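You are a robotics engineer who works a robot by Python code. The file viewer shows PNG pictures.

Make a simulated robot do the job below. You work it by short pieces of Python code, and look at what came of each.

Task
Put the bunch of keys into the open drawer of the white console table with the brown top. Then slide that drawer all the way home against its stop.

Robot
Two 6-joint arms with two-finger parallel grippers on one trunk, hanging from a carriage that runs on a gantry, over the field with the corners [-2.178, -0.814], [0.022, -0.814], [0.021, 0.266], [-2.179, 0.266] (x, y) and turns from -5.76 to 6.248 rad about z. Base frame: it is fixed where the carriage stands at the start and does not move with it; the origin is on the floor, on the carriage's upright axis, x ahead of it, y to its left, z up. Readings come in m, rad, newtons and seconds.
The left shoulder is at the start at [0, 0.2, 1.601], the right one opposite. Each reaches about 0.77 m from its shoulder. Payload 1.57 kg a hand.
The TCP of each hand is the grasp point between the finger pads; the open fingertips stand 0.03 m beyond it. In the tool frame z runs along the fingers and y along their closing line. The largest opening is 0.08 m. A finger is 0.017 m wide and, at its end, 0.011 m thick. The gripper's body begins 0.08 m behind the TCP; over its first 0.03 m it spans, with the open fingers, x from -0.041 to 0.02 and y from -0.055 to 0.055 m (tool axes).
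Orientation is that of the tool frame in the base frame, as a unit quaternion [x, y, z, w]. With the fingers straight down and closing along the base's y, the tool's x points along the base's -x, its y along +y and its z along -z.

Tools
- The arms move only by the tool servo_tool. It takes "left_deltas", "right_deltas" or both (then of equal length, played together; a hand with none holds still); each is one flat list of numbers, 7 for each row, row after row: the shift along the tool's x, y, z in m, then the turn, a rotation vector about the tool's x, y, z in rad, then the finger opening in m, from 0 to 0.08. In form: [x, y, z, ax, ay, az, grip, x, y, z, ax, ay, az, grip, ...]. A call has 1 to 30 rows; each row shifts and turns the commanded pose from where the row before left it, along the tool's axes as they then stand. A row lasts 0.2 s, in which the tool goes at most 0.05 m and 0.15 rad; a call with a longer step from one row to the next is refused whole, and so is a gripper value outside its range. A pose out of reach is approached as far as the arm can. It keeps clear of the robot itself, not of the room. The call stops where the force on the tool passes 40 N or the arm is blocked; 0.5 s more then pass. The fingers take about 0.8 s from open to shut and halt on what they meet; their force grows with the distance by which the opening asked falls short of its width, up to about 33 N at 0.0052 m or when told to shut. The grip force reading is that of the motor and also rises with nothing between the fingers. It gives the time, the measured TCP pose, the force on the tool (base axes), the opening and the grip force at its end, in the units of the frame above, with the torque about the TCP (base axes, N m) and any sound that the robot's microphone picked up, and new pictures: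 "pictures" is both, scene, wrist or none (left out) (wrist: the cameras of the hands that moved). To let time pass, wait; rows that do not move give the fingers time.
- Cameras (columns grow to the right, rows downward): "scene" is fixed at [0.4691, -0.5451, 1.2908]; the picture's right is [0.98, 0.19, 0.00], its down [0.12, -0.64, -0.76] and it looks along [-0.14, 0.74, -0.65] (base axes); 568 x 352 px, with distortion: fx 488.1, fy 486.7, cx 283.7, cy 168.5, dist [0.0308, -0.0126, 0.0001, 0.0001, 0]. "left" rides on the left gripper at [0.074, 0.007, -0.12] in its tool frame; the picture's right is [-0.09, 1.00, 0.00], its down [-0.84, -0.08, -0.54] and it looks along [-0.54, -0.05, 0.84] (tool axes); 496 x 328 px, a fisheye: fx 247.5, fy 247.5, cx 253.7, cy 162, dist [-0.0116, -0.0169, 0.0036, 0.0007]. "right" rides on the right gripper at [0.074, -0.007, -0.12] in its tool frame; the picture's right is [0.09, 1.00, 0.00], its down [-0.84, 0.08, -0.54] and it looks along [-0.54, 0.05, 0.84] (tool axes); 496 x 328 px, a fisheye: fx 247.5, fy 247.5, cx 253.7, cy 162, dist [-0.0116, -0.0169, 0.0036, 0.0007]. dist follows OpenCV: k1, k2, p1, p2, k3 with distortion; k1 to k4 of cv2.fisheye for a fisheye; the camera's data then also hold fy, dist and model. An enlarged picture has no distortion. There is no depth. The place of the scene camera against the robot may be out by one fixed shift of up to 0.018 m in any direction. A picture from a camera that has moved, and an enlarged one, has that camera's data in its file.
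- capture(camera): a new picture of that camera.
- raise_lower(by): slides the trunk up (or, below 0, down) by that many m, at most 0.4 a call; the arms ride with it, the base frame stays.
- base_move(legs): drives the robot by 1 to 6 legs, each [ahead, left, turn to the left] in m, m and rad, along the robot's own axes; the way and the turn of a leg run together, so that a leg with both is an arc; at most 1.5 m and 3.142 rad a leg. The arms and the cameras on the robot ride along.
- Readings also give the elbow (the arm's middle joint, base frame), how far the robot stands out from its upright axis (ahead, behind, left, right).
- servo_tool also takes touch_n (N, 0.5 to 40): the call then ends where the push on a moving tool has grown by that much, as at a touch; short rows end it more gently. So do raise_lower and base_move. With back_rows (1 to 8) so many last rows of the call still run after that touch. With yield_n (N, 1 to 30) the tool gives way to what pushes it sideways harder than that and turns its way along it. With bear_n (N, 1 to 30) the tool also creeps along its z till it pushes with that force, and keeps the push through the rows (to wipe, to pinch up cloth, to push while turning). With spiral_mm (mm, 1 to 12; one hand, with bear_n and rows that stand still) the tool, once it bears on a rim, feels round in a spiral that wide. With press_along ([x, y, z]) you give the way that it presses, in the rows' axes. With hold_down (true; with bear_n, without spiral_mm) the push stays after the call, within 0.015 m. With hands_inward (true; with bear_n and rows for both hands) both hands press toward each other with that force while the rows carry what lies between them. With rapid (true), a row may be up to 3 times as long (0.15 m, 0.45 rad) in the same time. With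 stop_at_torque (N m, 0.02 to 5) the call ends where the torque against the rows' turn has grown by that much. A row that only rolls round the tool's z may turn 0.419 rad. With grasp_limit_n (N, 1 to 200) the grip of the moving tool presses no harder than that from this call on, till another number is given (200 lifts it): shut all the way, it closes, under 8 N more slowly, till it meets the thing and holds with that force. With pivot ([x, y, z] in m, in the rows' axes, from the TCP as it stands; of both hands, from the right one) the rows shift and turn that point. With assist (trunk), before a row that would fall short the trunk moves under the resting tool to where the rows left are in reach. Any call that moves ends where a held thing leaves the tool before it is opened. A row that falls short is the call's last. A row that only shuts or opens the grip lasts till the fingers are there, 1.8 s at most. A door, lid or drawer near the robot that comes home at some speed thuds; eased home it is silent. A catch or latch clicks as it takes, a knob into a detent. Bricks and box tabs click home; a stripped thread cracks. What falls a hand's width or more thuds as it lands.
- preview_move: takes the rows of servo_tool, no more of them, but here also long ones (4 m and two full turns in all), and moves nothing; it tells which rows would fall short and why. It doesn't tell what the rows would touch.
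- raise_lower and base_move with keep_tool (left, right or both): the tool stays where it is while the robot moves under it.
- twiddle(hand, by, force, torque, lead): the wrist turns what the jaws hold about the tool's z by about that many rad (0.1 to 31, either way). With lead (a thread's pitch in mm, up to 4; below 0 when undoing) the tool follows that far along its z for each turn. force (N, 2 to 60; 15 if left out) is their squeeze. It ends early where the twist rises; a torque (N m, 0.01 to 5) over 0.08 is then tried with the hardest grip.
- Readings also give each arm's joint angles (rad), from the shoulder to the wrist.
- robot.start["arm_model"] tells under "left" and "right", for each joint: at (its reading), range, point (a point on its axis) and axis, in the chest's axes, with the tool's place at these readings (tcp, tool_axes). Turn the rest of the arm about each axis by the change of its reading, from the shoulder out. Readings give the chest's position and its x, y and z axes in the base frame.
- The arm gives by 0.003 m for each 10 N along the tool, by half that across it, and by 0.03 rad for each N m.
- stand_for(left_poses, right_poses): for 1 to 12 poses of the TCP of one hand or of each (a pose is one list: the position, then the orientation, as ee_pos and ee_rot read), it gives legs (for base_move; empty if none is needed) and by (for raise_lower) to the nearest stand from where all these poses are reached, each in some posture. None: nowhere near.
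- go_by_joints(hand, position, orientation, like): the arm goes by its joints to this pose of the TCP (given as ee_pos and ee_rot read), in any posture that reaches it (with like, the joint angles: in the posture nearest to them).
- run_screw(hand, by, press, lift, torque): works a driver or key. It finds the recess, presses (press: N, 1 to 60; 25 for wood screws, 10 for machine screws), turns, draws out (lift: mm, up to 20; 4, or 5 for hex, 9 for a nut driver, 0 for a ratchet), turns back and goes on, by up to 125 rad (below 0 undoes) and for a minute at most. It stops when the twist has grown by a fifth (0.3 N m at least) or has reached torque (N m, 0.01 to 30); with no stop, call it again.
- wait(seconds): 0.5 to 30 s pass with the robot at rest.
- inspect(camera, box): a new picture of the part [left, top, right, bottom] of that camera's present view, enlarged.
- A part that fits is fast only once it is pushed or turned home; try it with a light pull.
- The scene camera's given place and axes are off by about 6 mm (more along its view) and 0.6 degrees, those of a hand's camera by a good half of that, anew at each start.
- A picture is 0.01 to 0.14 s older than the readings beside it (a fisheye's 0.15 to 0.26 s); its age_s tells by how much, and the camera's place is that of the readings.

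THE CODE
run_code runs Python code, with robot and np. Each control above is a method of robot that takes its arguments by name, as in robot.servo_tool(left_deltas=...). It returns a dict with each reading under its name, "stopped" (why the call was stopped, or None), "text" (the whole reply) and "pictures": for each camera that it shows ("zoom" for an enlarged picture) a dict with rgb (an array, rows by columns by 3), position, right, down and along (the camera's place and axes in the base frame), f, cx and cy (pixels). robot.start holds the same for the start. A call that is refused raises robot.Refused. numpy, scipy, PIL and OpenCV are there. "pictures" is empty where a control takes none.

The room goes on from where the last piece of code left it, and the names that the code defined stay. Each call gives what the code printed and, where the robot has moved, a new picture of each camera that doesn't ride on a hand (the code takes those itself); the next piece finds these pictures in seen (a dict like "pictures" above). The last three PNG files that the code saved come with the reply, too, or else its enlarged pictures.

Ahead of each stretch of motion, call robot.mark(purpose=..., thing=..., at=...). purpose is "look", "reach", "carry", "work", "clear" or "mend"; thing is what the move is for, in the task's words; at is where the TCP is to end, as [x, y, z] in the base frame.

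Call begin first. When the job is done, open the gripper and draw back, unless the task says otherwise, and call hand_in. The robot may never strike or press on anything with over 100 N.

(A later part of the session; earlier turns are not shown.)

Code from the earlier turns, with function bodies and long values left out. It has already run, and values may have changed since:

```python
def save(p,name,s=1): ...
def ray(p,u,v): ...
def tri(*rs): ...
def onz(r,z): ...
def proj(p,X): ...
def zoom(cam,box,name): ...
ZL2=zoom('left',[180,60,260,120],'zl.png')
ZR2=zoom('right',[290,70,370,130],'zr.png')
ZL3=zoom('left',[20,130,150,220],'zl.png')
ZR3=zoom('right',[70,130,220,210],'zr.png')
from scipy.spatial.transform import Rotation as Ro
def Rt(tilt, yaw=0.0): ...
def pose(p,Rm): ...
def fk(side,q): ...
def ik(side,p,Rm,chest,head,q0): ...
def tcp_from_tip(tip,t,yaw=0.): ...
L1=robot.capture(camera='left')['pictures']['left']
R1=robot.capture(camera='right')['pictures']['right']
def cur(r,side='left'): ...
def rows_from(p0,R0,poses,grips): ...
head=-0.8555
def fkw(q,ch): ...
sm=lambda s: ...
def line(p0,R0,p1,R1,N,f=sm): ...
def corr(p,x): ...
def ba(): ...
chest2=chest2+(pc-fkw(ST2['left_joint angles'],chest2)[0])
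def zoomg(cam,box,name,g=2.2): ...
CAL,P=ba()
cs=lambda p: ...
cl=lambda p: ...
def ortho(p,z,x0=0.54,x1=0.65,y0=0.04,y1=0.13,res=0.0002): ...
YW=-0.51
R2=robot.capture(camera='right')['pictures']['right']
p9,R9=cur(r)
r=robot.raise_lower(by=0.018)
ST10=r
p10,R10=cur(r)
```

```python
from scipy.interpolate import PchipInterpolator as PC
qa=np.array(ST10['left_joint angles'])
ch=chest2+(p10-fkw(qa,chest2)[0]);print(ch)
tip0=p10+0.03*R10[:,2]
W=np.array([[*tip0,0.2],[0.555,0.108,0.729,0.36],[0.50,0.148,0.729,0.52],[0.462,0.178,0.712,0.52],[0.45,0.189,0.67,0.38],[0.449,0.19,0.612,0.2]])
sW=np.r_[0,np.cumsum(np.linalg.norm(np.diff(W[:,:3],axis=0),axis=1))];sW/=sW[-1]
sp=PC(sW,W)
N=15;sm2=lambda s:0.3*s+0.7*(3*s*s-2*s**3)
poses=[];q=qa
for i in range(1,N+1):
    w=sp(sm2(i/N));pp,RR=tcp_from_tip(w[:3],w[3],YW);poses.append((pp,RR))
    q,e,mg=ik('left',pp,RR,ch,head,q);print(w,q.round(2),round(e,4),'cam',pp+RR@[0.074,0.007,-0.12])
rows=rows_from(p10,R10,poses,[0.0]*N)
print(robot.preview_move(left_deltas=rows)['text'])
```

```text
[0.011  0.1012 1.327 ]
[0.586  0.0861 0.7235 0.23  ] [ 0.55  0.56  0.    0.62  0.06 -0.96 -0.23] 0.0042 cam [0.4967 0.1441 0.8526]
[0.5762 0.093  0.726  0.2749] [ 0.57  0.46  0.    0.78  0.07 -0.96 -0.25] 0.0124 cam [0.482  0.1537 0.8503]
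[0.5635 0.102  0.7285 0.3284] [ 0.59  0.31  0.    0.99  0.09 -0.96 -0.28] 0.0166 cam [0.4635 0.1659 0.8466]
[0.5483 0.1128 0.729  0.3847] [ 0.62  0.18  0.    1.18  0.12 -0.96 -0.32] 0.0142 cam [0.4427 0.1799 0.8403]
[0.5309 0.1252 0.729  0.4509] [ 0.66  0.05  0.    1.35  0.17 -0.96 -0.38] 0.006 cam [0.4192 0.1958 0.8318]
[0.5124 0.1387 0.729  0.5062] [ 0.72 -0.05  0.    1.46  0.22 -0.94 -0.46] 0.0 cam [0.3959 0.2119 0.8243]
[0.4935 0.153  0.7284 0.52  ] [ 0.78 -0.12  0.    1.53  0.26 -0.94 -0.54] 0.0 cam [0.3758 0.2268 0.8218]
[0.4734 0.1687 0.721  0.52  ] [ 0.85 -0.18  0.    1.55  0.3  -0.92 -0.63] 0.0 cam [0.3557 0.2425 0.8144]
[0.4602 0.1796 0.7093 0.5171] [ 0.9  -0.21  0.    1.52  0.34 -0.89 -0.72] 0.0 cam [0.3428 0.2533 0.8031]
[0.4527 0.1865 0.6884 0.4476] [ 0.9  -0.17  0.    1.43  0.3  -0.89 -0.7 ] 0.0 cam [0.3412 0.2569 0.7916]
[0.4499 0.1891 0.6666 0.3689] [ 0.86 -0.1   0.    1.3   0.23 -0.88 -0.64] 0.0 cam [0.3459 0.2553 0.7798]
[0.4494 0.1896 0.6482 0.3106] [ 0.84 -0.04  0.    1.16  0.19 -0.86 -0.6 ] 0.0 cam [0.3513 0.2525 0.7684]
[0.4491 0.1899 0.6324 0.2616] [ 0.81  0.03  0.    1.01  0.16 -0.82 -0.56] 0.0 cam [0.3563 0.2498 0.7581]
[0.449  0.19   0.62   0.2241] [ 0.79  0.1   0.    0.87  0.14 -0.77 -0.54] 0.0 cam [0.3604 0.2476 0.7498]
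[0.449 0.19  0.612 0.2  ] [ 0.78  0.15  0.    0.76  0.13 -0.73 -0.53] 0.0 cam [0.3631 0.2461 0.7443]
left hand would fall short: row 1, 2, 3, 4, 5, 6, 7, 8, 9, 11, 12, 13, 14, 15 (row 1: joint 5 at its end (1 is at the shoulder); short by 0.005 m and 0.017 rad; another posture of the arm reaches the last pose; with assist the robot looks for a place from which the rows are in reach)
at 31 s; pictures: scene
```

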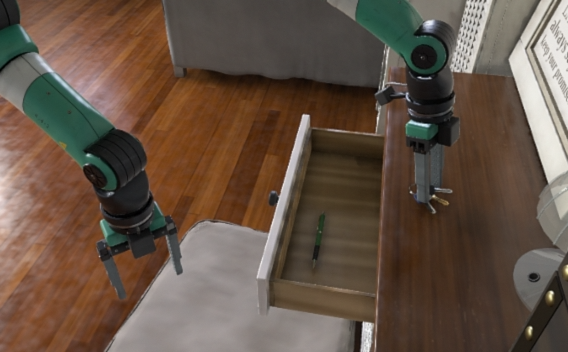

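```python
def tilt_for(tip,yaw,ch,q,j6=-0.905,tmin=0.2):
    for t in np.arange(tmin,0.9,0.005):
        pp,RR=tcp_from_tip(tip,t,yaw);q2,e,mg=ik('left',pp,RR,ch,head,q)
        if e<1e-4 and q2[5]>=j6: return t,q2
    return None,q
W=np.array([[*tip0],[0.555,0.108,0.724],[0.50,0.148,0.726],[0.462,0.178,0.711],[0.45,0.189,0.67],[0.449,0.19,0.612]])
sW=np.r_[0,np.cumsum(np.linalg.norm(np.diff(W,axis=0),axis=1))];sW/=sW[-1]
sp=PC(sW,W);N=16;sm2=lambda s:0.2*s+0.8*(3*s*s-2*s**3)
poses=[];q=qa
for i in range(1,N+1):
    w=sp(sm2(i/N));t,q=tilt_for(w,YW,ch,q,tmin=0.2+max(0,min(0.25,(w[2]-0.612)*2.6))*(i>N/2))
    pp,RR=tcp_from_tip(w,t,YW);poses.append((pp,RR));print(w,round(t,3),q.round(2))
rows=rows_from(p10,R10,poses,[0.0]*N)
pv=robot.preview_move(left_deltas=rows)['text'];print(pv)
if pv.startswith('every row'):
    robot.mark(purpose='carry',thing='bunch of keys',at=[0.444,0.193,0.628])
    r=robot.servo_tool(left_deltas=rows,grasp_limit_n=13)
    print(r['text']);ST11=r
    p11,R11=cur(r);print('tip',p11+0.03*R11[:,2])
    L3=robot.capture(camera='left')['pictures']['left'];save(L3,'l.png',2)
    ZS16=zoomg('scene',[240,70,420,260],'zs.png',1.5)
```

```text
[0.5876 0.085  0.722 ] 0.395 [ 0.57  0.36  0.    0.93  0.11 -0.9  -0.28]
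[0.5793 0.0908 0.7226] 0.43 [ 0.59  0.29  0.    1.03  0.13 -0.9  -0.3 ]
[0.568  0.0988 0.7233] 0.46 [ 0.61  0.21  0.    1.13  0.15 -0.9  -0.33]
[0.5542 0.1086 0.724 ] 0.485 [ 0.63  0.13  0.    1.23  0.17 -0.9  -0.36]
[0.5383 0.12   0.7248] 0.505 [ 0.66  0.05  0.    1.32  0.19 -0.9  -0.4 ]
[0.5209 0.1325 0.7256] 0.52 [ 0.7  -0.02  0.    1.41  0.22 -0.9  -0.46]
[0.5028 0.1459 0.726 ] 0.535 [ 0.76 -0.1   0.    1.48  0.26 -0.9  -0.52]
[0.4835 0.1607 0.7231] 0.535 [ 0.82 -0.16  0.    1.53  0.3  -0.9  -0.6 ]
[0.4659 0.1747 0.7145] 0.52 [ 0.88 -0.2   0.    1.53  0.33 -0.9  -0.68]
[0.4564 0.183  0.7006] 0.48 [ 0.9  -0.19  0.    1.48  0.32 -0.9  -0.7 ]
[0.4508 0.1883 0.6783] 0.397 [ 0.88 -0.14  0.    1.37  0.25 -0.9  -0.65]
[0.4497 0.1893 0.659 ] 0.322 [ 0.84 -0.07  0.    1.24  0.19 -0.9  -0.59]
[0.4493 0.1897 0.6422] 0.279 [ 0.82 -0.    0.    1.1   0.17 -0.86 -0.57]
[0.4491 0.1899 0.6283] 0.242 [ 0.8   0.06  0.    0.97  0.15 -0.81 -0.55]
[0.449  0.19   0.6179] 0.215 [ 0.79  0.11  0.    0.84  0.13 -0.77 -0.53]
[0.449 0.19  0.612] 0.2 [ 0.78  0.15  0.    0.76  0.13 -0.73 -0.53]
every row is in reach
Traceback (most recent call last):
  File "code30", line 18, in <module>
    r=robot.servo_tool(left_deltas=rows,grasp_limit_n=13)
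Refused: row 1 steps farther than a row can; nothing moved
at 31 s; pictures: scene
```

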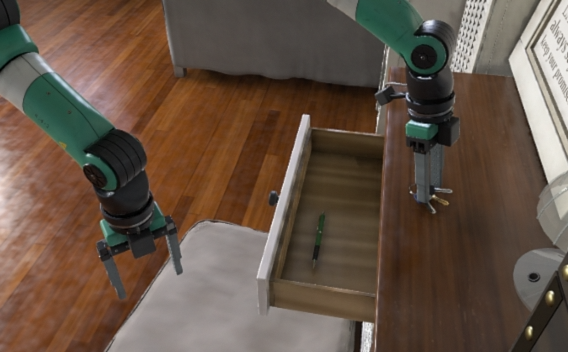

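```python
Q=[qa];q=qa
for i in (3,6,8,10,12,15):
    q,e,mg=ik('left',*poses[i],ch,head,q if i>3 else [0.6,0.1,0,1.2,0.2,-0.9,-0.3]);Q.append(q)
Q=np.array(Q)
def jpath(Q,ch,N,f=sm2,wr=0.12):
    F=[fkw(q,ch) for q in Q]
    dist=lambda a,b:np.hypot(np.linalg.norm(a[0]-b[0]),wr*Ro.from_matrix(a[1].T@b[1]).magnitude())
    s=np.r_[0,np.cumsum([dist(a,b) for a,b in zip(F,F[1:])])];sp=PC(s/s[-1],Q)
    u=np.linspace(0,1,200);F=[fkw(sp(x),ch) for x in u]
    s=np.r_[0,np.cumsum([dist(a,b) for a,b in zip(F,F[1:])])];s/=s[-1]
    return [fkw(sp(np.interp(f(i/N),s,u)),ch) for i in range(1,N+1)]
poses2=jpath(Q,ch,16)
for pp,RR in poses2: print(pp+0.03*RR[:,2],round(np.arccos(-RR[2,2]),3),round(RR[2,1],3))
rows=rows_from(p10,R10,poses2,[0.0]*16)
pv=robot.preview_move(left_deltas=rows)['text'];print(pv)
safe=all((pp+0.03*RR[:,2])[2]>0.72 or (pp+0.03*RR[:,2])[0]<0.475 for pp,RR in poses2)
print(safe)
if pv.startswith('every row') and safe:
    robot.mark(purpose='carry',thing='bunch of keys',at=[0.444,0.193,0.628])
    r=robot.servo_tool(left_deltas=rows,grasp_limit_n=13)
    print(r['text']);ST11=r
    p11,R11=cur(r);print('tip',p11+0.03*R11[:,2])
    L3=robot.capture(camera='left')['pictures']['left'];save(L3,'l.png',2)
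    ZS16=zoomg('scene',[240,70,420,260],'zs.png',1.5)
```

```text
[0.592  0.0827 0.718 ] 0.24 0.002
[0.589  0.0859 0.7149] 0.309 -0.0
[0.5811 0.0918 0.7166] 0.386 -0.0
[0.5686 0.0999 0.7214] 0.45 0.001
[0.5517 0.1101 0.7241] 0.488 -0.0
[0.5331 0.1227 0.7264] 0.516 -0.001
[0.5141 0.1378 0.7281] 0.535 0.001
[0.4937 0.1526 0.7232] 0.531 -0.001
[0.4742 0.1683 0.717 ] 0.523 -0.0
[0.4608 0.1794 0.7019] 0.479 0.001
[0.452  0.1871 0.6813] 0.408 0.001
[0.4483 0.1908 0.6614] 0.34 -0.0
[0.4494 0.1898 0.6437] 0.283 0.0
[0.4491 0.1898 0.629 ] 0.242 -0.001
[0.4493 0.19   0.6181] 0.215 -0.0
[0.449 0.19  0.612] 0.2 0.0
every row is in reach
False
at 31 s; pictures: scene
```

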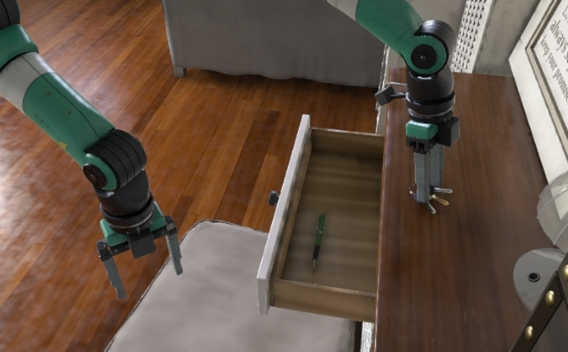

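```python
adj=[0.0015,0.004,0.004,0.002]+[0]*12
poses3=[(pp+[0,0,a],RR) for (pp,RR),a in zip(poses2,adj)]
rows=rows_from(p10,R10,poses3,[0.0]*16)
pv=robot.preview_move(left_deltas=rows)['text'];print(pv)
if pv.startswith('every row'):
    robot.mark(purpose='carry',thing='bunch of keys',at=[0.444,0.193,0.628])
    r=robot.servo_tool(left_deltas=rows,grasp_limit_n=13)
    print(r['text']);ST11=r
    p11,R11=cur(r);print('tip',p11+0.03*R11[:,2])
    L3=robot.capture(camera='left')['pictures']['left'];save(L3,'l.png',2)
    ZS16=zoomg('scene',[240,70,420,260],'zs.png',1.5)
```

```text
every row is in reach
time_s: 34.8
left_ee_pos: [0.4455, 0.1933, 0.641]
left_ee_rot: [0.252, 0.963, -0.027, 0.095]
left_ft_force: [0.2, 0.0, -0.4]
left_wrist_torque: [0.01, 0.02, 0.01]
left_width: 0.036
left_grip_force: 12.5
left_joint angles: [0.789, 0.15, 0.0, 0.766, 0.131, -0.742, -0.534]
left_elbow: [0.2399, 0.2273, 1.0288]
right_ee_pos: [0.1676, -0.126, 0.6713]
right_ee_rot: [0.415, 0.91, -0.001, 0.0]
right_ft_force: [0.4, -0.6, -0.4]
right_wrist_torque: [-0.03, -0.01, 0.01]
right_width: 0.0799
right_grip_force: 0.1
right_joint angles: [-0.552, 0.398, 0.0, 0.559, 0.0, -0.956, 0.552]
right_elbow: [0.0025, -0.0778, 1.06]
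left joints allow a turn about the tool's z of: [2.443, -3.491]
trunk travel left (down, up): [-0.325, 0.311]
robot x, y, heading: [0.0127, 0.1007, -0.851]
stands out: [0.323, 0.094, 0.428, 0.286]
chest position: [0.0111, 0.1006, 1.3261]
chest axes: [[0.6556, -0.7551, 0.0], [0.7551, 0.6556, 0.0], [0.0, 0.0, 1.0]]
tip [0.4506 0.1903 0.6116]
at 35 s; pictures: scene, l.png, zs.png
```

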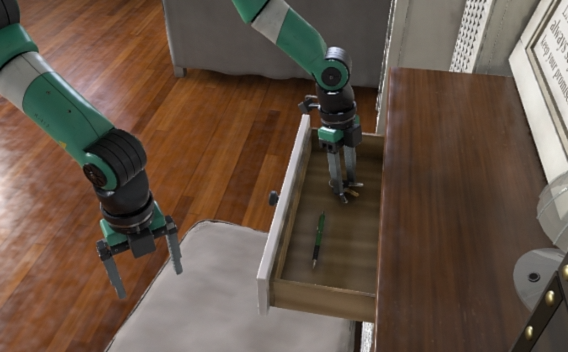

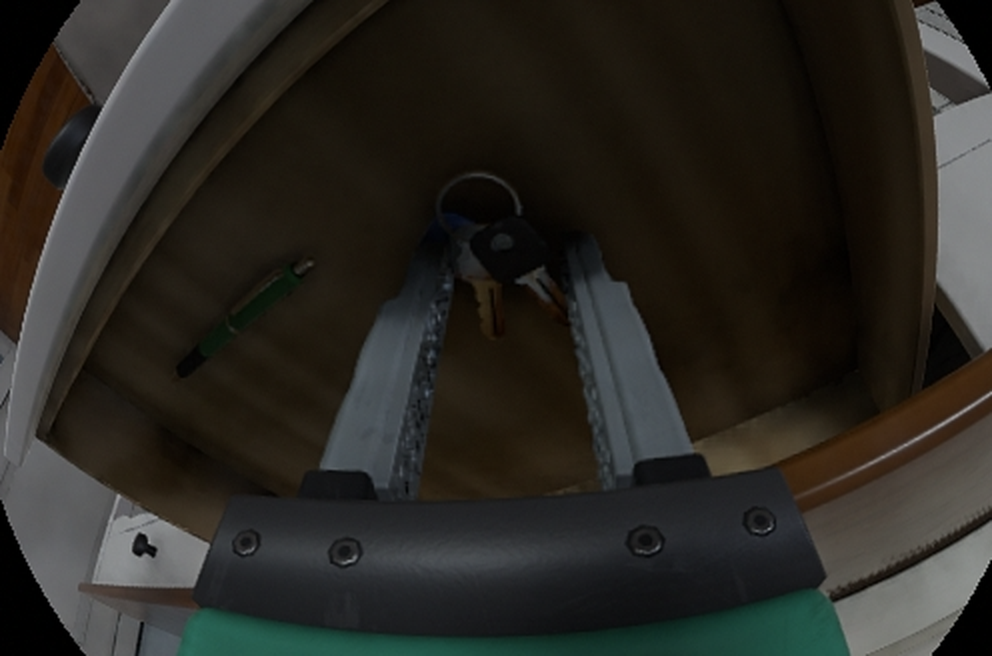

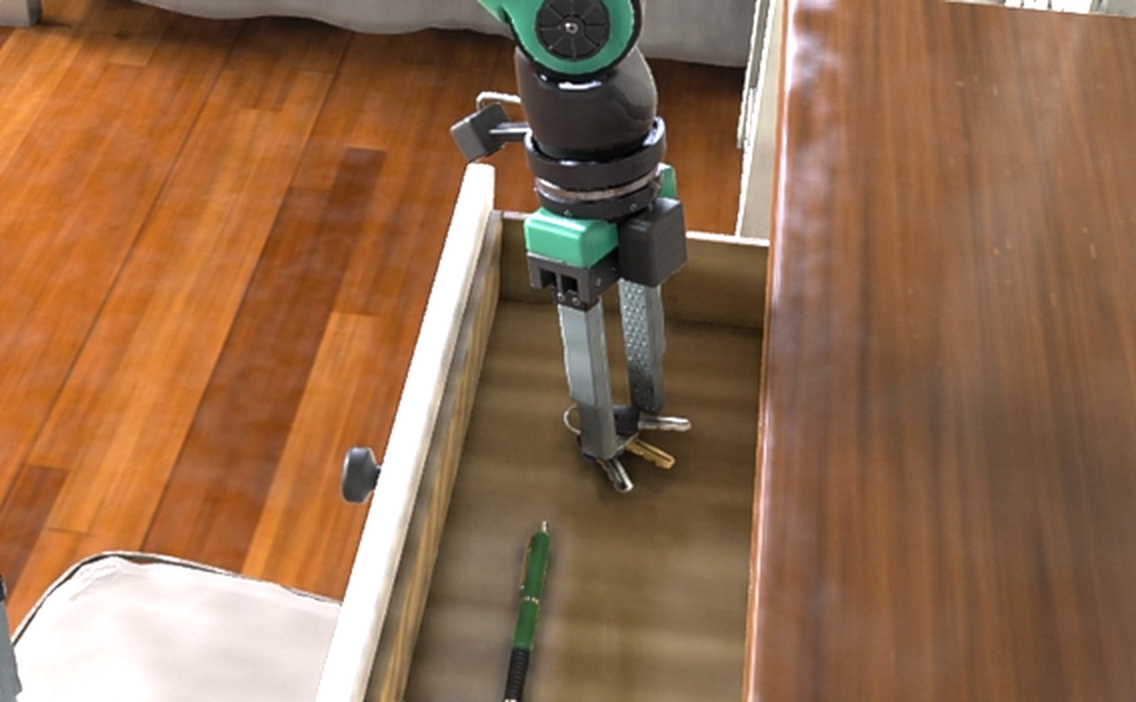

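```python
print('pen end',tri(ray(cl(L3),316/2,261/2),ray(cs(ZS16),545/2,521/2),ray(cl(ZL2),333,481)))
r=robot.raise_lower(by=-0.024,touch_n=2.5);print(r['text']);ST12=r
p12,R12=cur(r);print('tip',p12+0.03*R12[:,2])
ZS17=zoomg('scene',[315,165,385,215],'zs.png',2.0)
```

```text
pen end (array([0.4152, 0.1246, 0.5978]), [0.0013, 0.0006, 0.0015])
time_s: 36.6
left_ee_pos: [0.444, 0.1929, 0.6275]
left_ee_rot: [0.252, 0.963, -0.027, 0.096]
left_ft_force: [-0.3, -0.8, 0.6]
left_wrist_torque: [0.01, 0.03, -0.01]
left_width: 0.036
left_grip_force: 12.8
left_joint angles: [0.789, 0.15, 0.0, 0.764, 0.131, -0.738, -0.534]
left_elbow: [0.2402, 0.2263, 1.0155]
right_ee_pos: [0.1674, -0.1254, 0.6573]
right_ee_rot: [0.415, 0.91, -0.001, 0.0]
right_ft_force: [0.5, -0.6, 0.8]
right_wrist_torque: [0.03, 0.0, 0.04]
right_width: 0.0799
right_grip_force: 0.0
right_joint angles: [-0.552, 0.396, 0.0, 0.56, 0.0, -0.956, 0.552]
right_elbow: [0.0021, -0.0718, 1.0433]
trunk travel left (down, up): [-0.311, 0.325]
robot x, y, heading: [0.0128, 0.1007, -0.851]
stands out: [0.323, 0.094, 0.427, 0.286]
chest position: [0.0119, 0.1009, 1.3114]
chest axes: [[0.6555, -0.7552, 0.0001], [0.7552, 0.6555, 0.0], [-0.0001, 0.0, 1.0]]
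stopped: the force on the tool changed by as much as was asked; the commanded pose is now the measured one
tip [0.4491 0.1899 0.5981]
at 37 s; pictures: scene, zs.png
```

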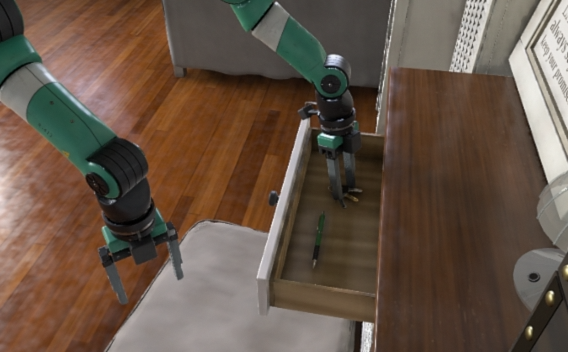

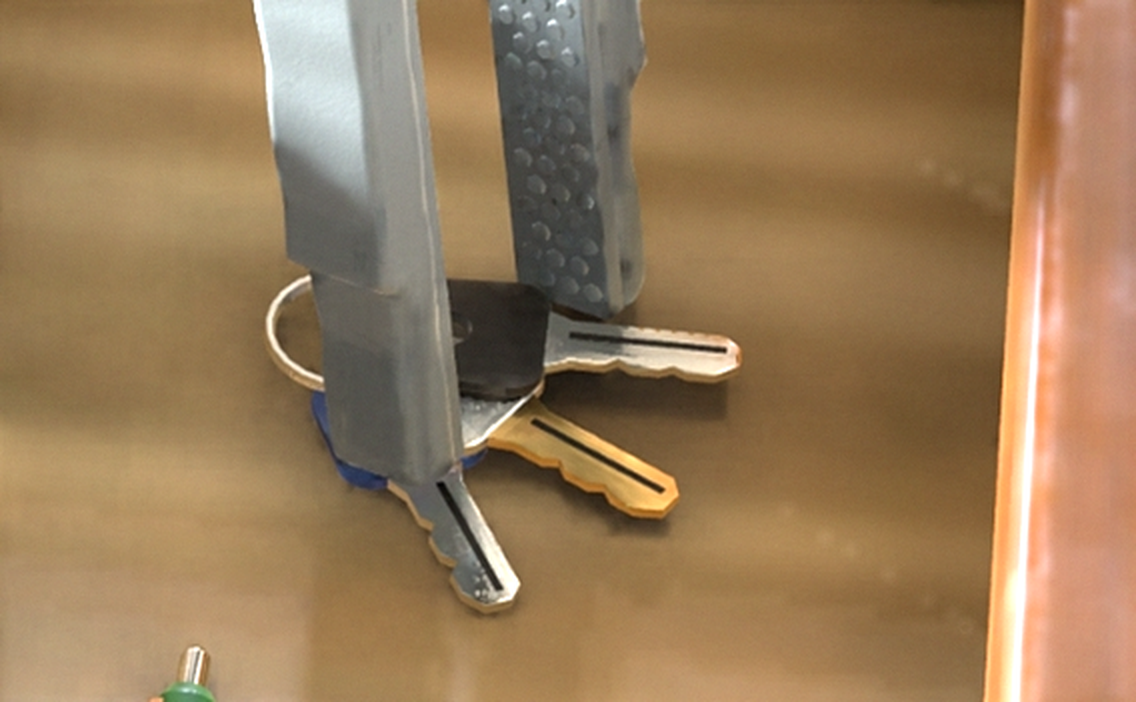

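```python
print('closed knob',tri(ray(cl(L3),139/2,545/2),ray(cl(L1),452/2,461/2),ray(corr(R1,CAL['r']),558/2,458/2),ray(cl(ZL3),244,264),ray(corr(ZR3,CAL['r']),170,221)))
print('open knob',tri(ray(cs(ZS16),360/2,474/2),ray(cl(ZL2),244,214),ray(corr(ZR2,CAL['r']),218,236)),2*proj(cl(L3),[0.311,0.113,0.626]))
def Rd(t,phi):
    d=np.array([np.sin(t)*np.cos(phi),np.sin(t)*np.sin(phi),-np.cos(t)])
    y=np.cross([1,0,0],d);y/=np.linalg.norm(y);return np.array([np.cross(y,d),y,d]).T
qa=np.array(ST12['left_joint angles'])
ch=chest2+(p12-fkw(qa,chest2)[0]);print(ch)
tip0=p12+0.03*R12[:,2]
RP=Rd(0.42,-0.45)
WP=[(tip0,R12),([0.446,0.188,0.635],Rt(0.31,-0.49)),([0.42,0.173,0.682],Rt(0.48,-0.45)),([0.365,0.143,0.70],Rt(0.48,-0.52)@Ro.from_euler('z',-0.2).as_matrix()),([0.305,0.119,0.688],Rt(0.42,-0.62)@Ro.from_euler('z',-0.45).as_matrix()),([0.288,0.113,0.652],Rd(0.41,-0.55)),([0.289,0.113,0.623],RP)]
T=np.array([w[0] for w in WP]);RV=np.array([Ro.from_matrix(w[1]@R12.T).as_rotvec() for w in WP])
sW=np.r_[0,np.cumsum(np.linalg.norm(np.diff(T,axis=0),axis=1))];print(sW[-1]);sW/=sW[-1]
spT,spR=PC(sW,T),PC(sW,RV);N=14
poses=[];q=qa
for i in range(1,N+1):
    s=sm(i/N);RR=Ro.from_rotvec(spR(s)).as_matrix()@R12;pp=spT(s)-0.03*RR[:,2];poses.append((pp,RR))
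    q,e,mg=ik('left',pp,RR,ch,head,q);print(spT(s),q.round(2),round(e,4))
push=[(np.array([x,0.113,0.623])-0.03*RP[:,2],RP) for x in np.linspace(0.31,0.52,8)]
for pp,RR in push:
    q,e,mg=ik('left',pp,RR,ch,head,q);print(pp,q.round(2),round(e,4))
print(robot.preview_move(left_deltas=rows_from(p12,R12,poses+push,[0.05]*22))['text'])
```

```text
closed knob (array([ 0.5148, -0.3709,  0.6249]), [0.0012, 0.0006, 0.0016, 0.0017, 0.0016])
open knob (array([0.3156, 0.1136, 0.6259]), [0.0014, 0.0009, 0.0005]) [ 72.2137 137.578 ]
[0.011  0.1006 1.3125]
0.29304221382038126
[0.4486 0.1895 0.6129] [ 0.8   0.06  0.    0.96  0.15 -0.81 -0.54] 0.0
[0.4467 0.1884 0.6299] [ 0.82 -0.03  0.    1.14  0.17 -0.85 -0.55] 0.0
[0.4422 0.1858 0.6489] [ 0.83 -0.12  0.    1.3   0.2  -0.86 -0.56] 0.0
[0.4316 0.1796 0.6695] [ 0.83 -0.24  0.    1.47  0.23 -0.83 -0.56] 0.0
[0.4174 0.1715 0.6837] [ 0.8  -0.32  0.    1.57  0.25 -0.82 -0.52] 0.0
[0.3983 0.1606 0.6932] [ 0.74 -0.39  0.    1.66  0.23 -0.83 -0.4 ] 0.0
[0.3754 0.1481 0.6992] [ 0.63 -0.45  0.    1.73  0.18 -0.82 -0.21] 0.0
[0.3522 0.1374 0.6994] [ 0.49 -0.5   0.    1.76  0.11 -0.8   0.02] 0.0
[0.3273 0.1273 0.6956] [ 0.32 -0.53  0.    1.77  0.03 -0.79  0.27] 0.0
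[0.3075 0.1199 0.6893] [ 0.16 -0.55  0.    1.76 -0.05 -0.79  0.54] 0.0
[0.2949 0.1154 0.6755] [-0.03 -0.53  0.    1.69 -0.17 -0.76  0.92] 0.0
[0.2881 0.113  0.6545] [-0.17 -0.49  0.    1.57 -0.28 -0.72  1.24] 0.0
[0.2881 0.113  0.6376] [-0.21 -0.45  0.    1.46 -0.34 -0.67  1.33] 0.0
[0.289 0.113 0.623] [-0.28 -0.41  0.    1.35 -0.44 -0.66  1.49] 0.0
[0.299  0.1183 0.6504] [-0.07 -0.38  0.    1.34 -0.34 -0.61  1.21] 0.0
[0.329  0.1183 0.6504] [ 0.14 -0.32  0.    1.3  -0.19 -0.58  0.89] 0.0
[0.359  0.1183 0.6504] [ 0.29 -0.25  0.    1.25 -0.09 -0.58  0.67] 0.0
[0.389  0.1183 0.6504] [ 0.39 -0.17  0.    1.19 -0.01 -0.59  0.52] 0.0
[0.419  0.1183 0.6504] [ 0.46 -0.09  0.    1.1   0.04 -0.6   0.41] 0.0
[0.449  0.1183 0.6504] [ 0.51  0.01  0.    0.99  0.08 -0.59  0.32] 0.0
[0.479  0.1183 0.6504] [ 0.55  0.12  0.    0.85  0.11 -0.56  0.26] 0.0
[0.509  0.1183 0.6504] [ 0.59  0.27  0.    0.62  0.16 -0.48  0.18] 0.0
every row is in reach
at 37 s; pictures: scene
```

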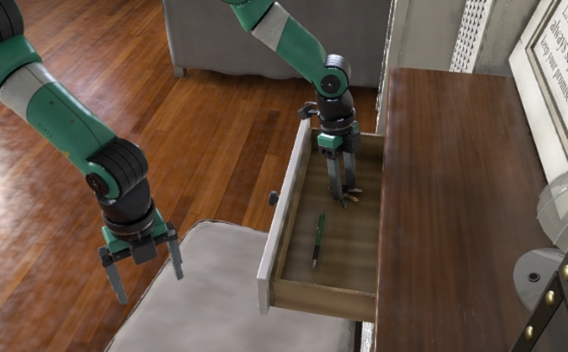

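```python
RP=Rd(0.33,-0.45)
WP=[(tip0,R12),([0.446,0.188,0.635],Rt(0.29,-0.49)),([0.42,0.173,0.682],Rt(0.44,-0.45)),([0.365,0.143,0.70],Rt(0.43,-0.52)@Ro.from_euler('z',-0.2).as_matrix()),([0.305,0.119,0.688],Rt(0.37,-0.58)@Ro.from_euler('z',-0.42).as_matrix()),([0.289,0.113,0.652],Rd(0.34,-0.52)),([0.29,0.113,0.624],RP)]
T=np.array([w[0] for w in WP]);RV=np.array([Ro.from_matrix(w[1]@R12.T).as_rotvec() for w in WP])
sW=np.r_[0,np.cumsum(np.linalg.norm(np.diff(T,axis=0),axis=1))];sW/=sW[-1]
spT,spR=PC(sW,T),PC(sW,RV);N=14
poses=[];q=qa
for i in range(1,N+1):
    s=sm(i/N);RR=Ro.from_rotvec(spR(s)).as_matrix()@R12;pp=spT(s)-0.03*RR[:,2];poses.append((pp,RR))
    q,e,mg=ik('left',pp,RR,ch,head,q);print(spT(s),q.round(2),round(e,4))
push=[(np.array([x,0.113,0.624])-0.03*RP[:,2],RP) for x in np.linspace(0.31,0.52,8)]
pv=robot.preview_move(left_deltas=rows_from(p12,R12,poses+push,[0.05]*22))['text'];print(pv)
if pv.startswith('every row'):
    robot.mark(purpose='clear',thing='bunch of keys',at=[float(x) for x in p12])
    r=robot.servo_tool(left_deltas=[0,0,0,0,0,0,0.052]);print(r['left_width'],r['left_grip_force'],r['stopped'])
    if r['left_width']>0.047:
        robot.mark(purpose='reach',thing='drawer',at=[float(x) for x in poses[-1][0]])
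        r=robot.servo_tool(left_deltas=rows_from(p12,R12,poses,[0.052]*3+[0.0]*11))
        print(r['text']);ST13=r
        p13,R13=cur(r);print('tip',p13+0.03*R13[:,2])
    L4=robot.capture(camera='left')['pictures']['left'];save(L4,'l.png',2)
    ZS18=zoomg('scene',[220,100,400,280],'zs.png',1.5)
```

```text
[0.4486 0.1895 0.6128] [ 0.8   0.07  0.    0.95  0.14 -0.81 -0.53] 0.0
[0.4467 0.1884 0.6298] [ 0.81 -0.02  0.    1.13  0.16 -0.87 -0.53] 0.0
[0.4423 0.1858 0.6487] [ 0.82 -0.11  0.    1.3   0.18 -0.89 -0.53] 0.0
[0.4318 0.1797 0.6692] [ 0.81 -0.22  0.    1.47  0.2  -0.88 -0.52] 0.0
[0.4177 0.1717 0.6835] [ 0.78 -0.3   0.    1.58  0.21 -0.88 -0.47] 0.0
[0.3988 0.1608 0.693 ] [ 0.72 -0.36  0.    1.67  0.19 -0.89 -0.35] 0.0
[0.376  0.1484 0.6991] [ 0.61 -0.42  0.    1.74  0.14 -0.89 -0.17] 0.0
[0.353  0.1377 0.6995] [ 0.47 -0.47  0.    1.77  0.08 -0.88  0.06] 0.0
[0.328  0.1277 0.6958] [ 0.3  -0.51  0.    1.78  0.   -0.88  0.32] 0.0
[0.3082 0.1202 0.6896] [ 0.13 -0.52  0.    1.77 -0.07 -0.88  0.58] 0.0
[0.2959 0.1156 0.6765] [-0.01 -0.5   0.    1.71 -0.14 -0.87  0.86] 0.0
[0.2892 0.1131 0.6554] [-0.1  -0.46  0.    1.59 -0.19 -0.83  1.09] 0.0
[0.2891 0.113  0.6385] [-0.11 -0.42  0.    1.49 -0.21 -0.77  1.13] 0.0
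[0.29  0.113 0.624] [-0.14 -0.38  0.    1.39 -0.25 -0.74  1.18] 0.0
every row is in reach
0.0518 0.2 None
time_s: 40.5
left_ee_pos: [0.2828, 0.1176, 0.6524]
left_ee_rot: [-0.01, 0.987, -0.072, 0.145]
left_ft_force: [0.0, -0.1, 0.5]
left_wrist_torque: [0.07, 0.02, 0.0]
left_width: 0.0
left_grip_force: 25.9
left_joint angles: [-0.126, -0.38, 0.0, 1.395, -0.243, -0.744, 1.159]
left_elbow: [0.1157, 0.298, 1.0206]
right_ee_pos: [0.1673, -0.1252, 0.6574]
right_ee_rot: [0.415, 0.91, -0.001, 0.0]
right_ft_force: [1.7, 0.2, -0.3]
right_wrist_torque: [-0.03, -0.02, 0.01]
right_width: 0.0799
right_grip_force: 0.0
right_joint angles: [-0.552, 0.394, 0.0, 0.564, 0.0, -0.958, 0.552]
right_elbow: [-0.0004, -0.0743, 1.0451]
left joints allow a turn about the tool's z of: [4.189, -1.745]
trunk travel left (down, up): [-0.311, 0.325]
robot x, y, heading: [0.0127, 0.1007, -0.851]
stands out: [0.323, 0.147, 0.27, 0.286]
chest position: [0.0118, 0.101, 1.3114]
chest axes: [[0.6556, -0.7551, 0.0], [0.7551, 0.6556, 0.0], [0.0, 0.0, 1.0]]
tip [0.2914 0.1134 0.624 ]
at 41 s; pictures: scene, l.png, zs.png
```

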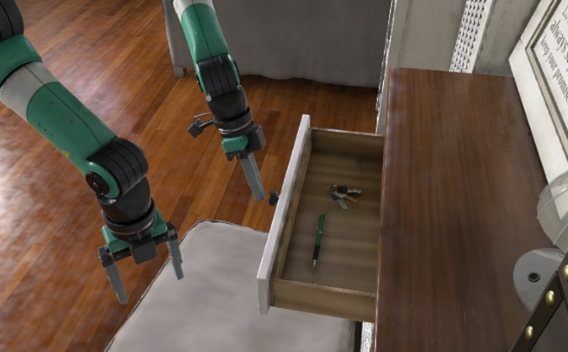

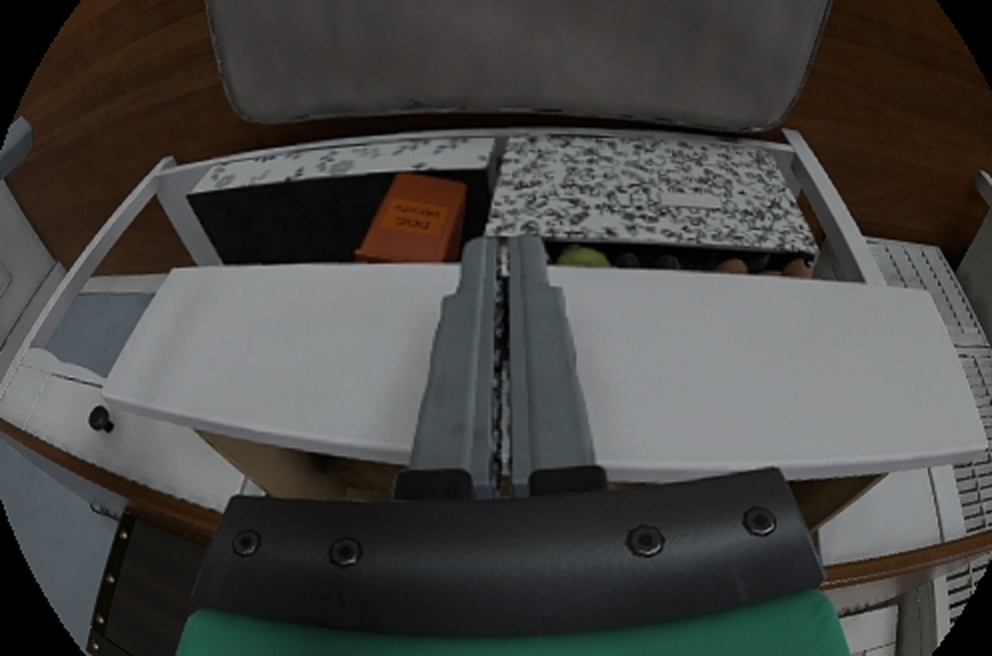

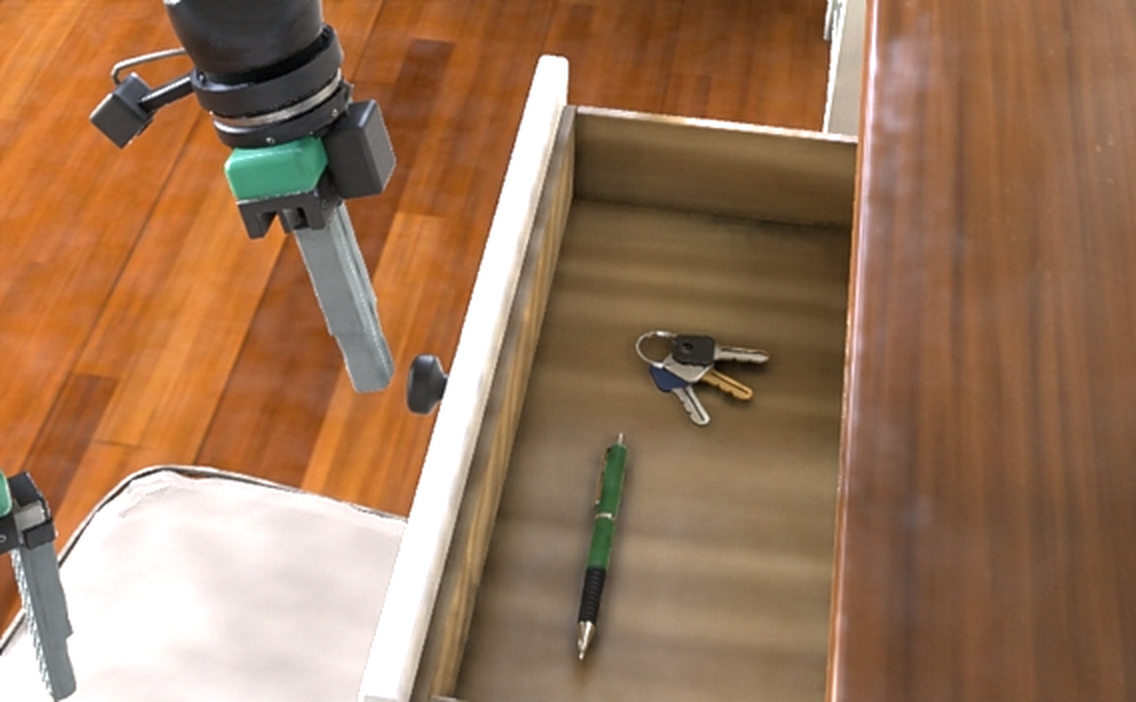

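```python
steps=[0.005,0.006,0.007,0.009,0.012,0.015]+[0.017]*6+[0.015,0.012,0.008,0.005]
def xrows(steps,Rm,g=0.0):
    out=[]
    for s_ in steps: out+=[float(x) for x in Rm.T@np.array([s_,0,0])]+[0,0,0,g]
    return out
robot.mark(purpose='work',thing='drawer',at=[0.499,0.118,0.652])
r=robot.servo_tool(left_deltas=xrows(steps,R13))
print(r['text']);ST14=r
p14,R14=cur(r);print('tip',p14+0.03*R14[:,2])
if r['stopped'] is None and abs(r['left_ft_force'][0])<20:
    r=robot.servo_tool(left_deltas=xrows([0.004]*3+[0.002]*10,R14),touch_n=12)
    print(r['text']);ST15=r
    p15,R15=cur(r);print('tip',p15+0.03*R15[:,2])
L5=robot.capture(camera='left')['pictures']['left'];save(L5,'l.png',2)
R5p=robot.capture(camera='right')['pictures']['right'];save(R5p,'r.png',2)
ZS19=zoomg('scene',[280,100,460,340],'zs.png',1.3)
```

```text
time_s: 44.3
left_ee_pos: [0.4747, 0.118, 0.6526]
left_ee_rot: [-0.01, 0.987, -0.072, 0.141]
left_ft_force: [-4.3, -0.6, 0.8]
left_wrist_torque: [-0.02, 0.12, -0.03]
left_width: 0.0
left_grip_force: 25.5
left_joint angles: [0.536, 0.159, 0.0, 0.86, 0.066, -0.705, 0.297]
left_elbow: [0.2408, 0.2084, 1.0172]
right_ee_pos: [0.1654, -0.1247, 0.658]
right_ee_rot: [0.415, 0.91, -0.001, 0.0]
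right_ft_force: [0.4, 0.1, -0.6]
right_wrist_torque: [-0.01, 0.01, -0.02]
right_width: 0.0799
right_grip_force: 0.1
right_joint angles: [-0.552, 0.394, 0.0, 0.564, 0.0, -0.958, 0.552]
right_elbow: [-0.0004, -0.0743, 1.0451]
left joints allow a turn about the tool's z of: [3.316, -2.618]
trunk travel left (down, up): [-0.311, 0.325]
robot x, y, heading: [0.0127, 0.1007, -0.851]
stands out: [0.322, 0.094, 0.393, 0.287]
chest position: [0.0105, 0.1021, 1.3128]
chest axes: [[0.6556, -0.7551, -0.0005], [0.7551, 0.6556, -0.0005], [0.0007, 0.0, 1.0]]
tip [0.4831 0.1138 0.6241]
time_s: 47.4
left_ee_pos: [0.4936, 0.1204, 0.6499]
left_ee_rot: [-0.009, 0.989, -0.068, 0.127]
left_ft_force: [-4.9, -0.2, 0.2]
left_wrist_torque: [-0.03, 0.17, -0.06]
left_width: 0.0
left_grip_force: 25.5
left_joint angles: [0.565, 0.283, 0.0, 0.661, 0.093, -0.66, 0.243]
left_elbow: [0.2754, 0.1974, 1.0316]
right_ee_pos: [0.1651, -0.1248, 0.658]
right_ee_rot: [0.415, 0.91, -0.001, 0.0]
right_ft_force: [-0.3, -0.2, 0.5]
right_wrist_torque: [0.0, 0.01, 0.01]
right_width: 0.0799
right_grip_force: 0.1
right_joint angles: [-0.552, 0.394, 0.0, 0.564, 0.0, -0.958, 0.552]
right_elbow: [-0.0004, -0.0743, 1.0451]
left joints allow a turn about the tool's z of: [3.142, -2.793]
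trunk travel left (down, up): [-0.312, 0.324]
robot x, y, heading: [0.0129, 0.1007, -0.851]
stands out: [0.324, 0.094, 0.409, 0.287]
chest position: [0.0103, 0.1021, 1.3128]
chest axes: [[0.6555, -0.7552, -0.0007], [0.7552, 0.6555, -0.0008], [0.0011, 0.0, 1.0]]
stopped in row 13 (left hand): the force on the tool changed by as much as was asked; the commanded pose now lies on the row's line, as far along as the tool got
tip [0.5012 0.1164 0.6211]
at 47 s; pictures: scene, l.png, r.png, zs.png
```

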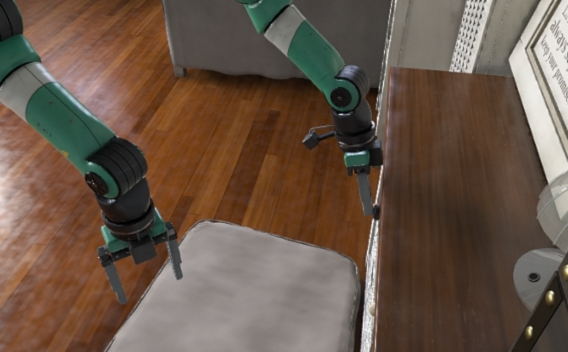

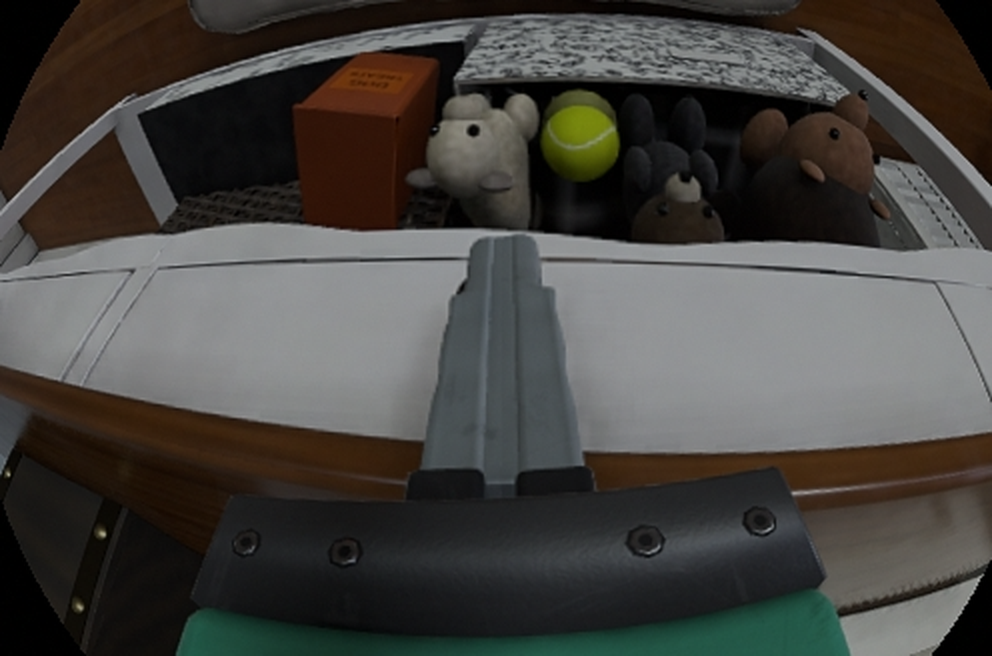

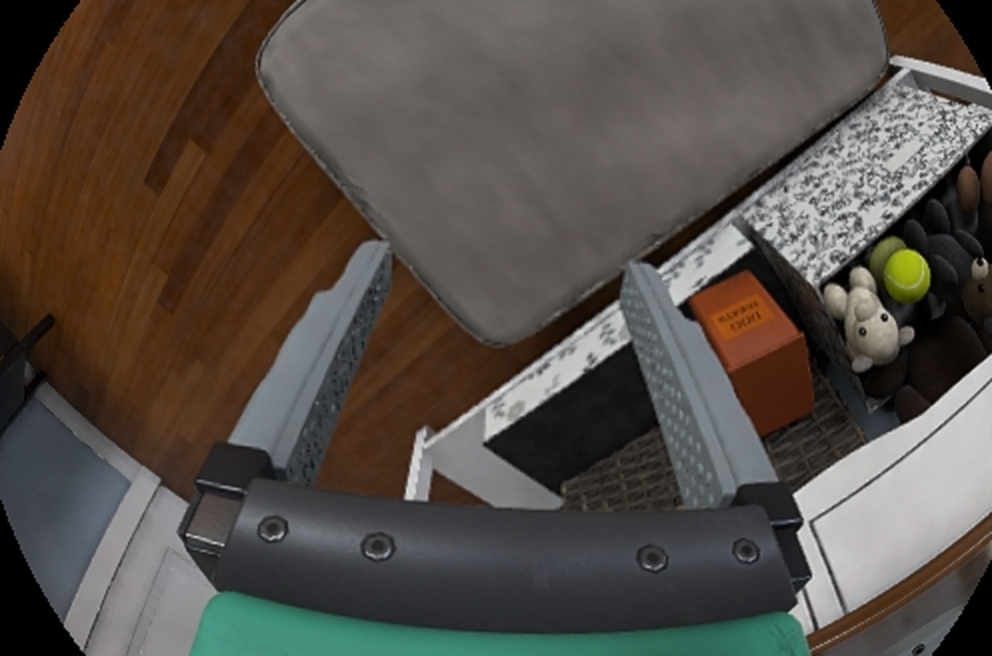

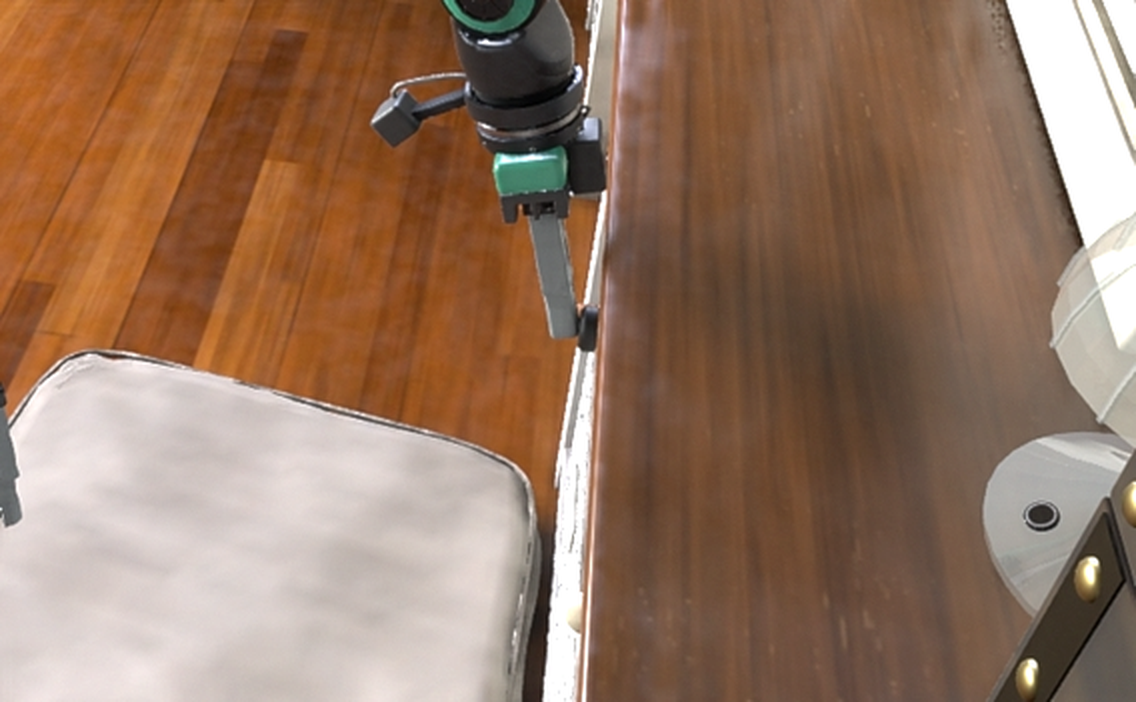

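```python
Z1=zoomg('left',[10,110,110,205],'zl.png',1.5)
Z2=zoomg('left',[430,120,495,220],'zl2.png',1.5)
Z3=zoomg('right',[390,220,470,325],'zr.png',1.0)
```

```text
at 47 s; pictures: zl.png, zl2.png, zr.png
```

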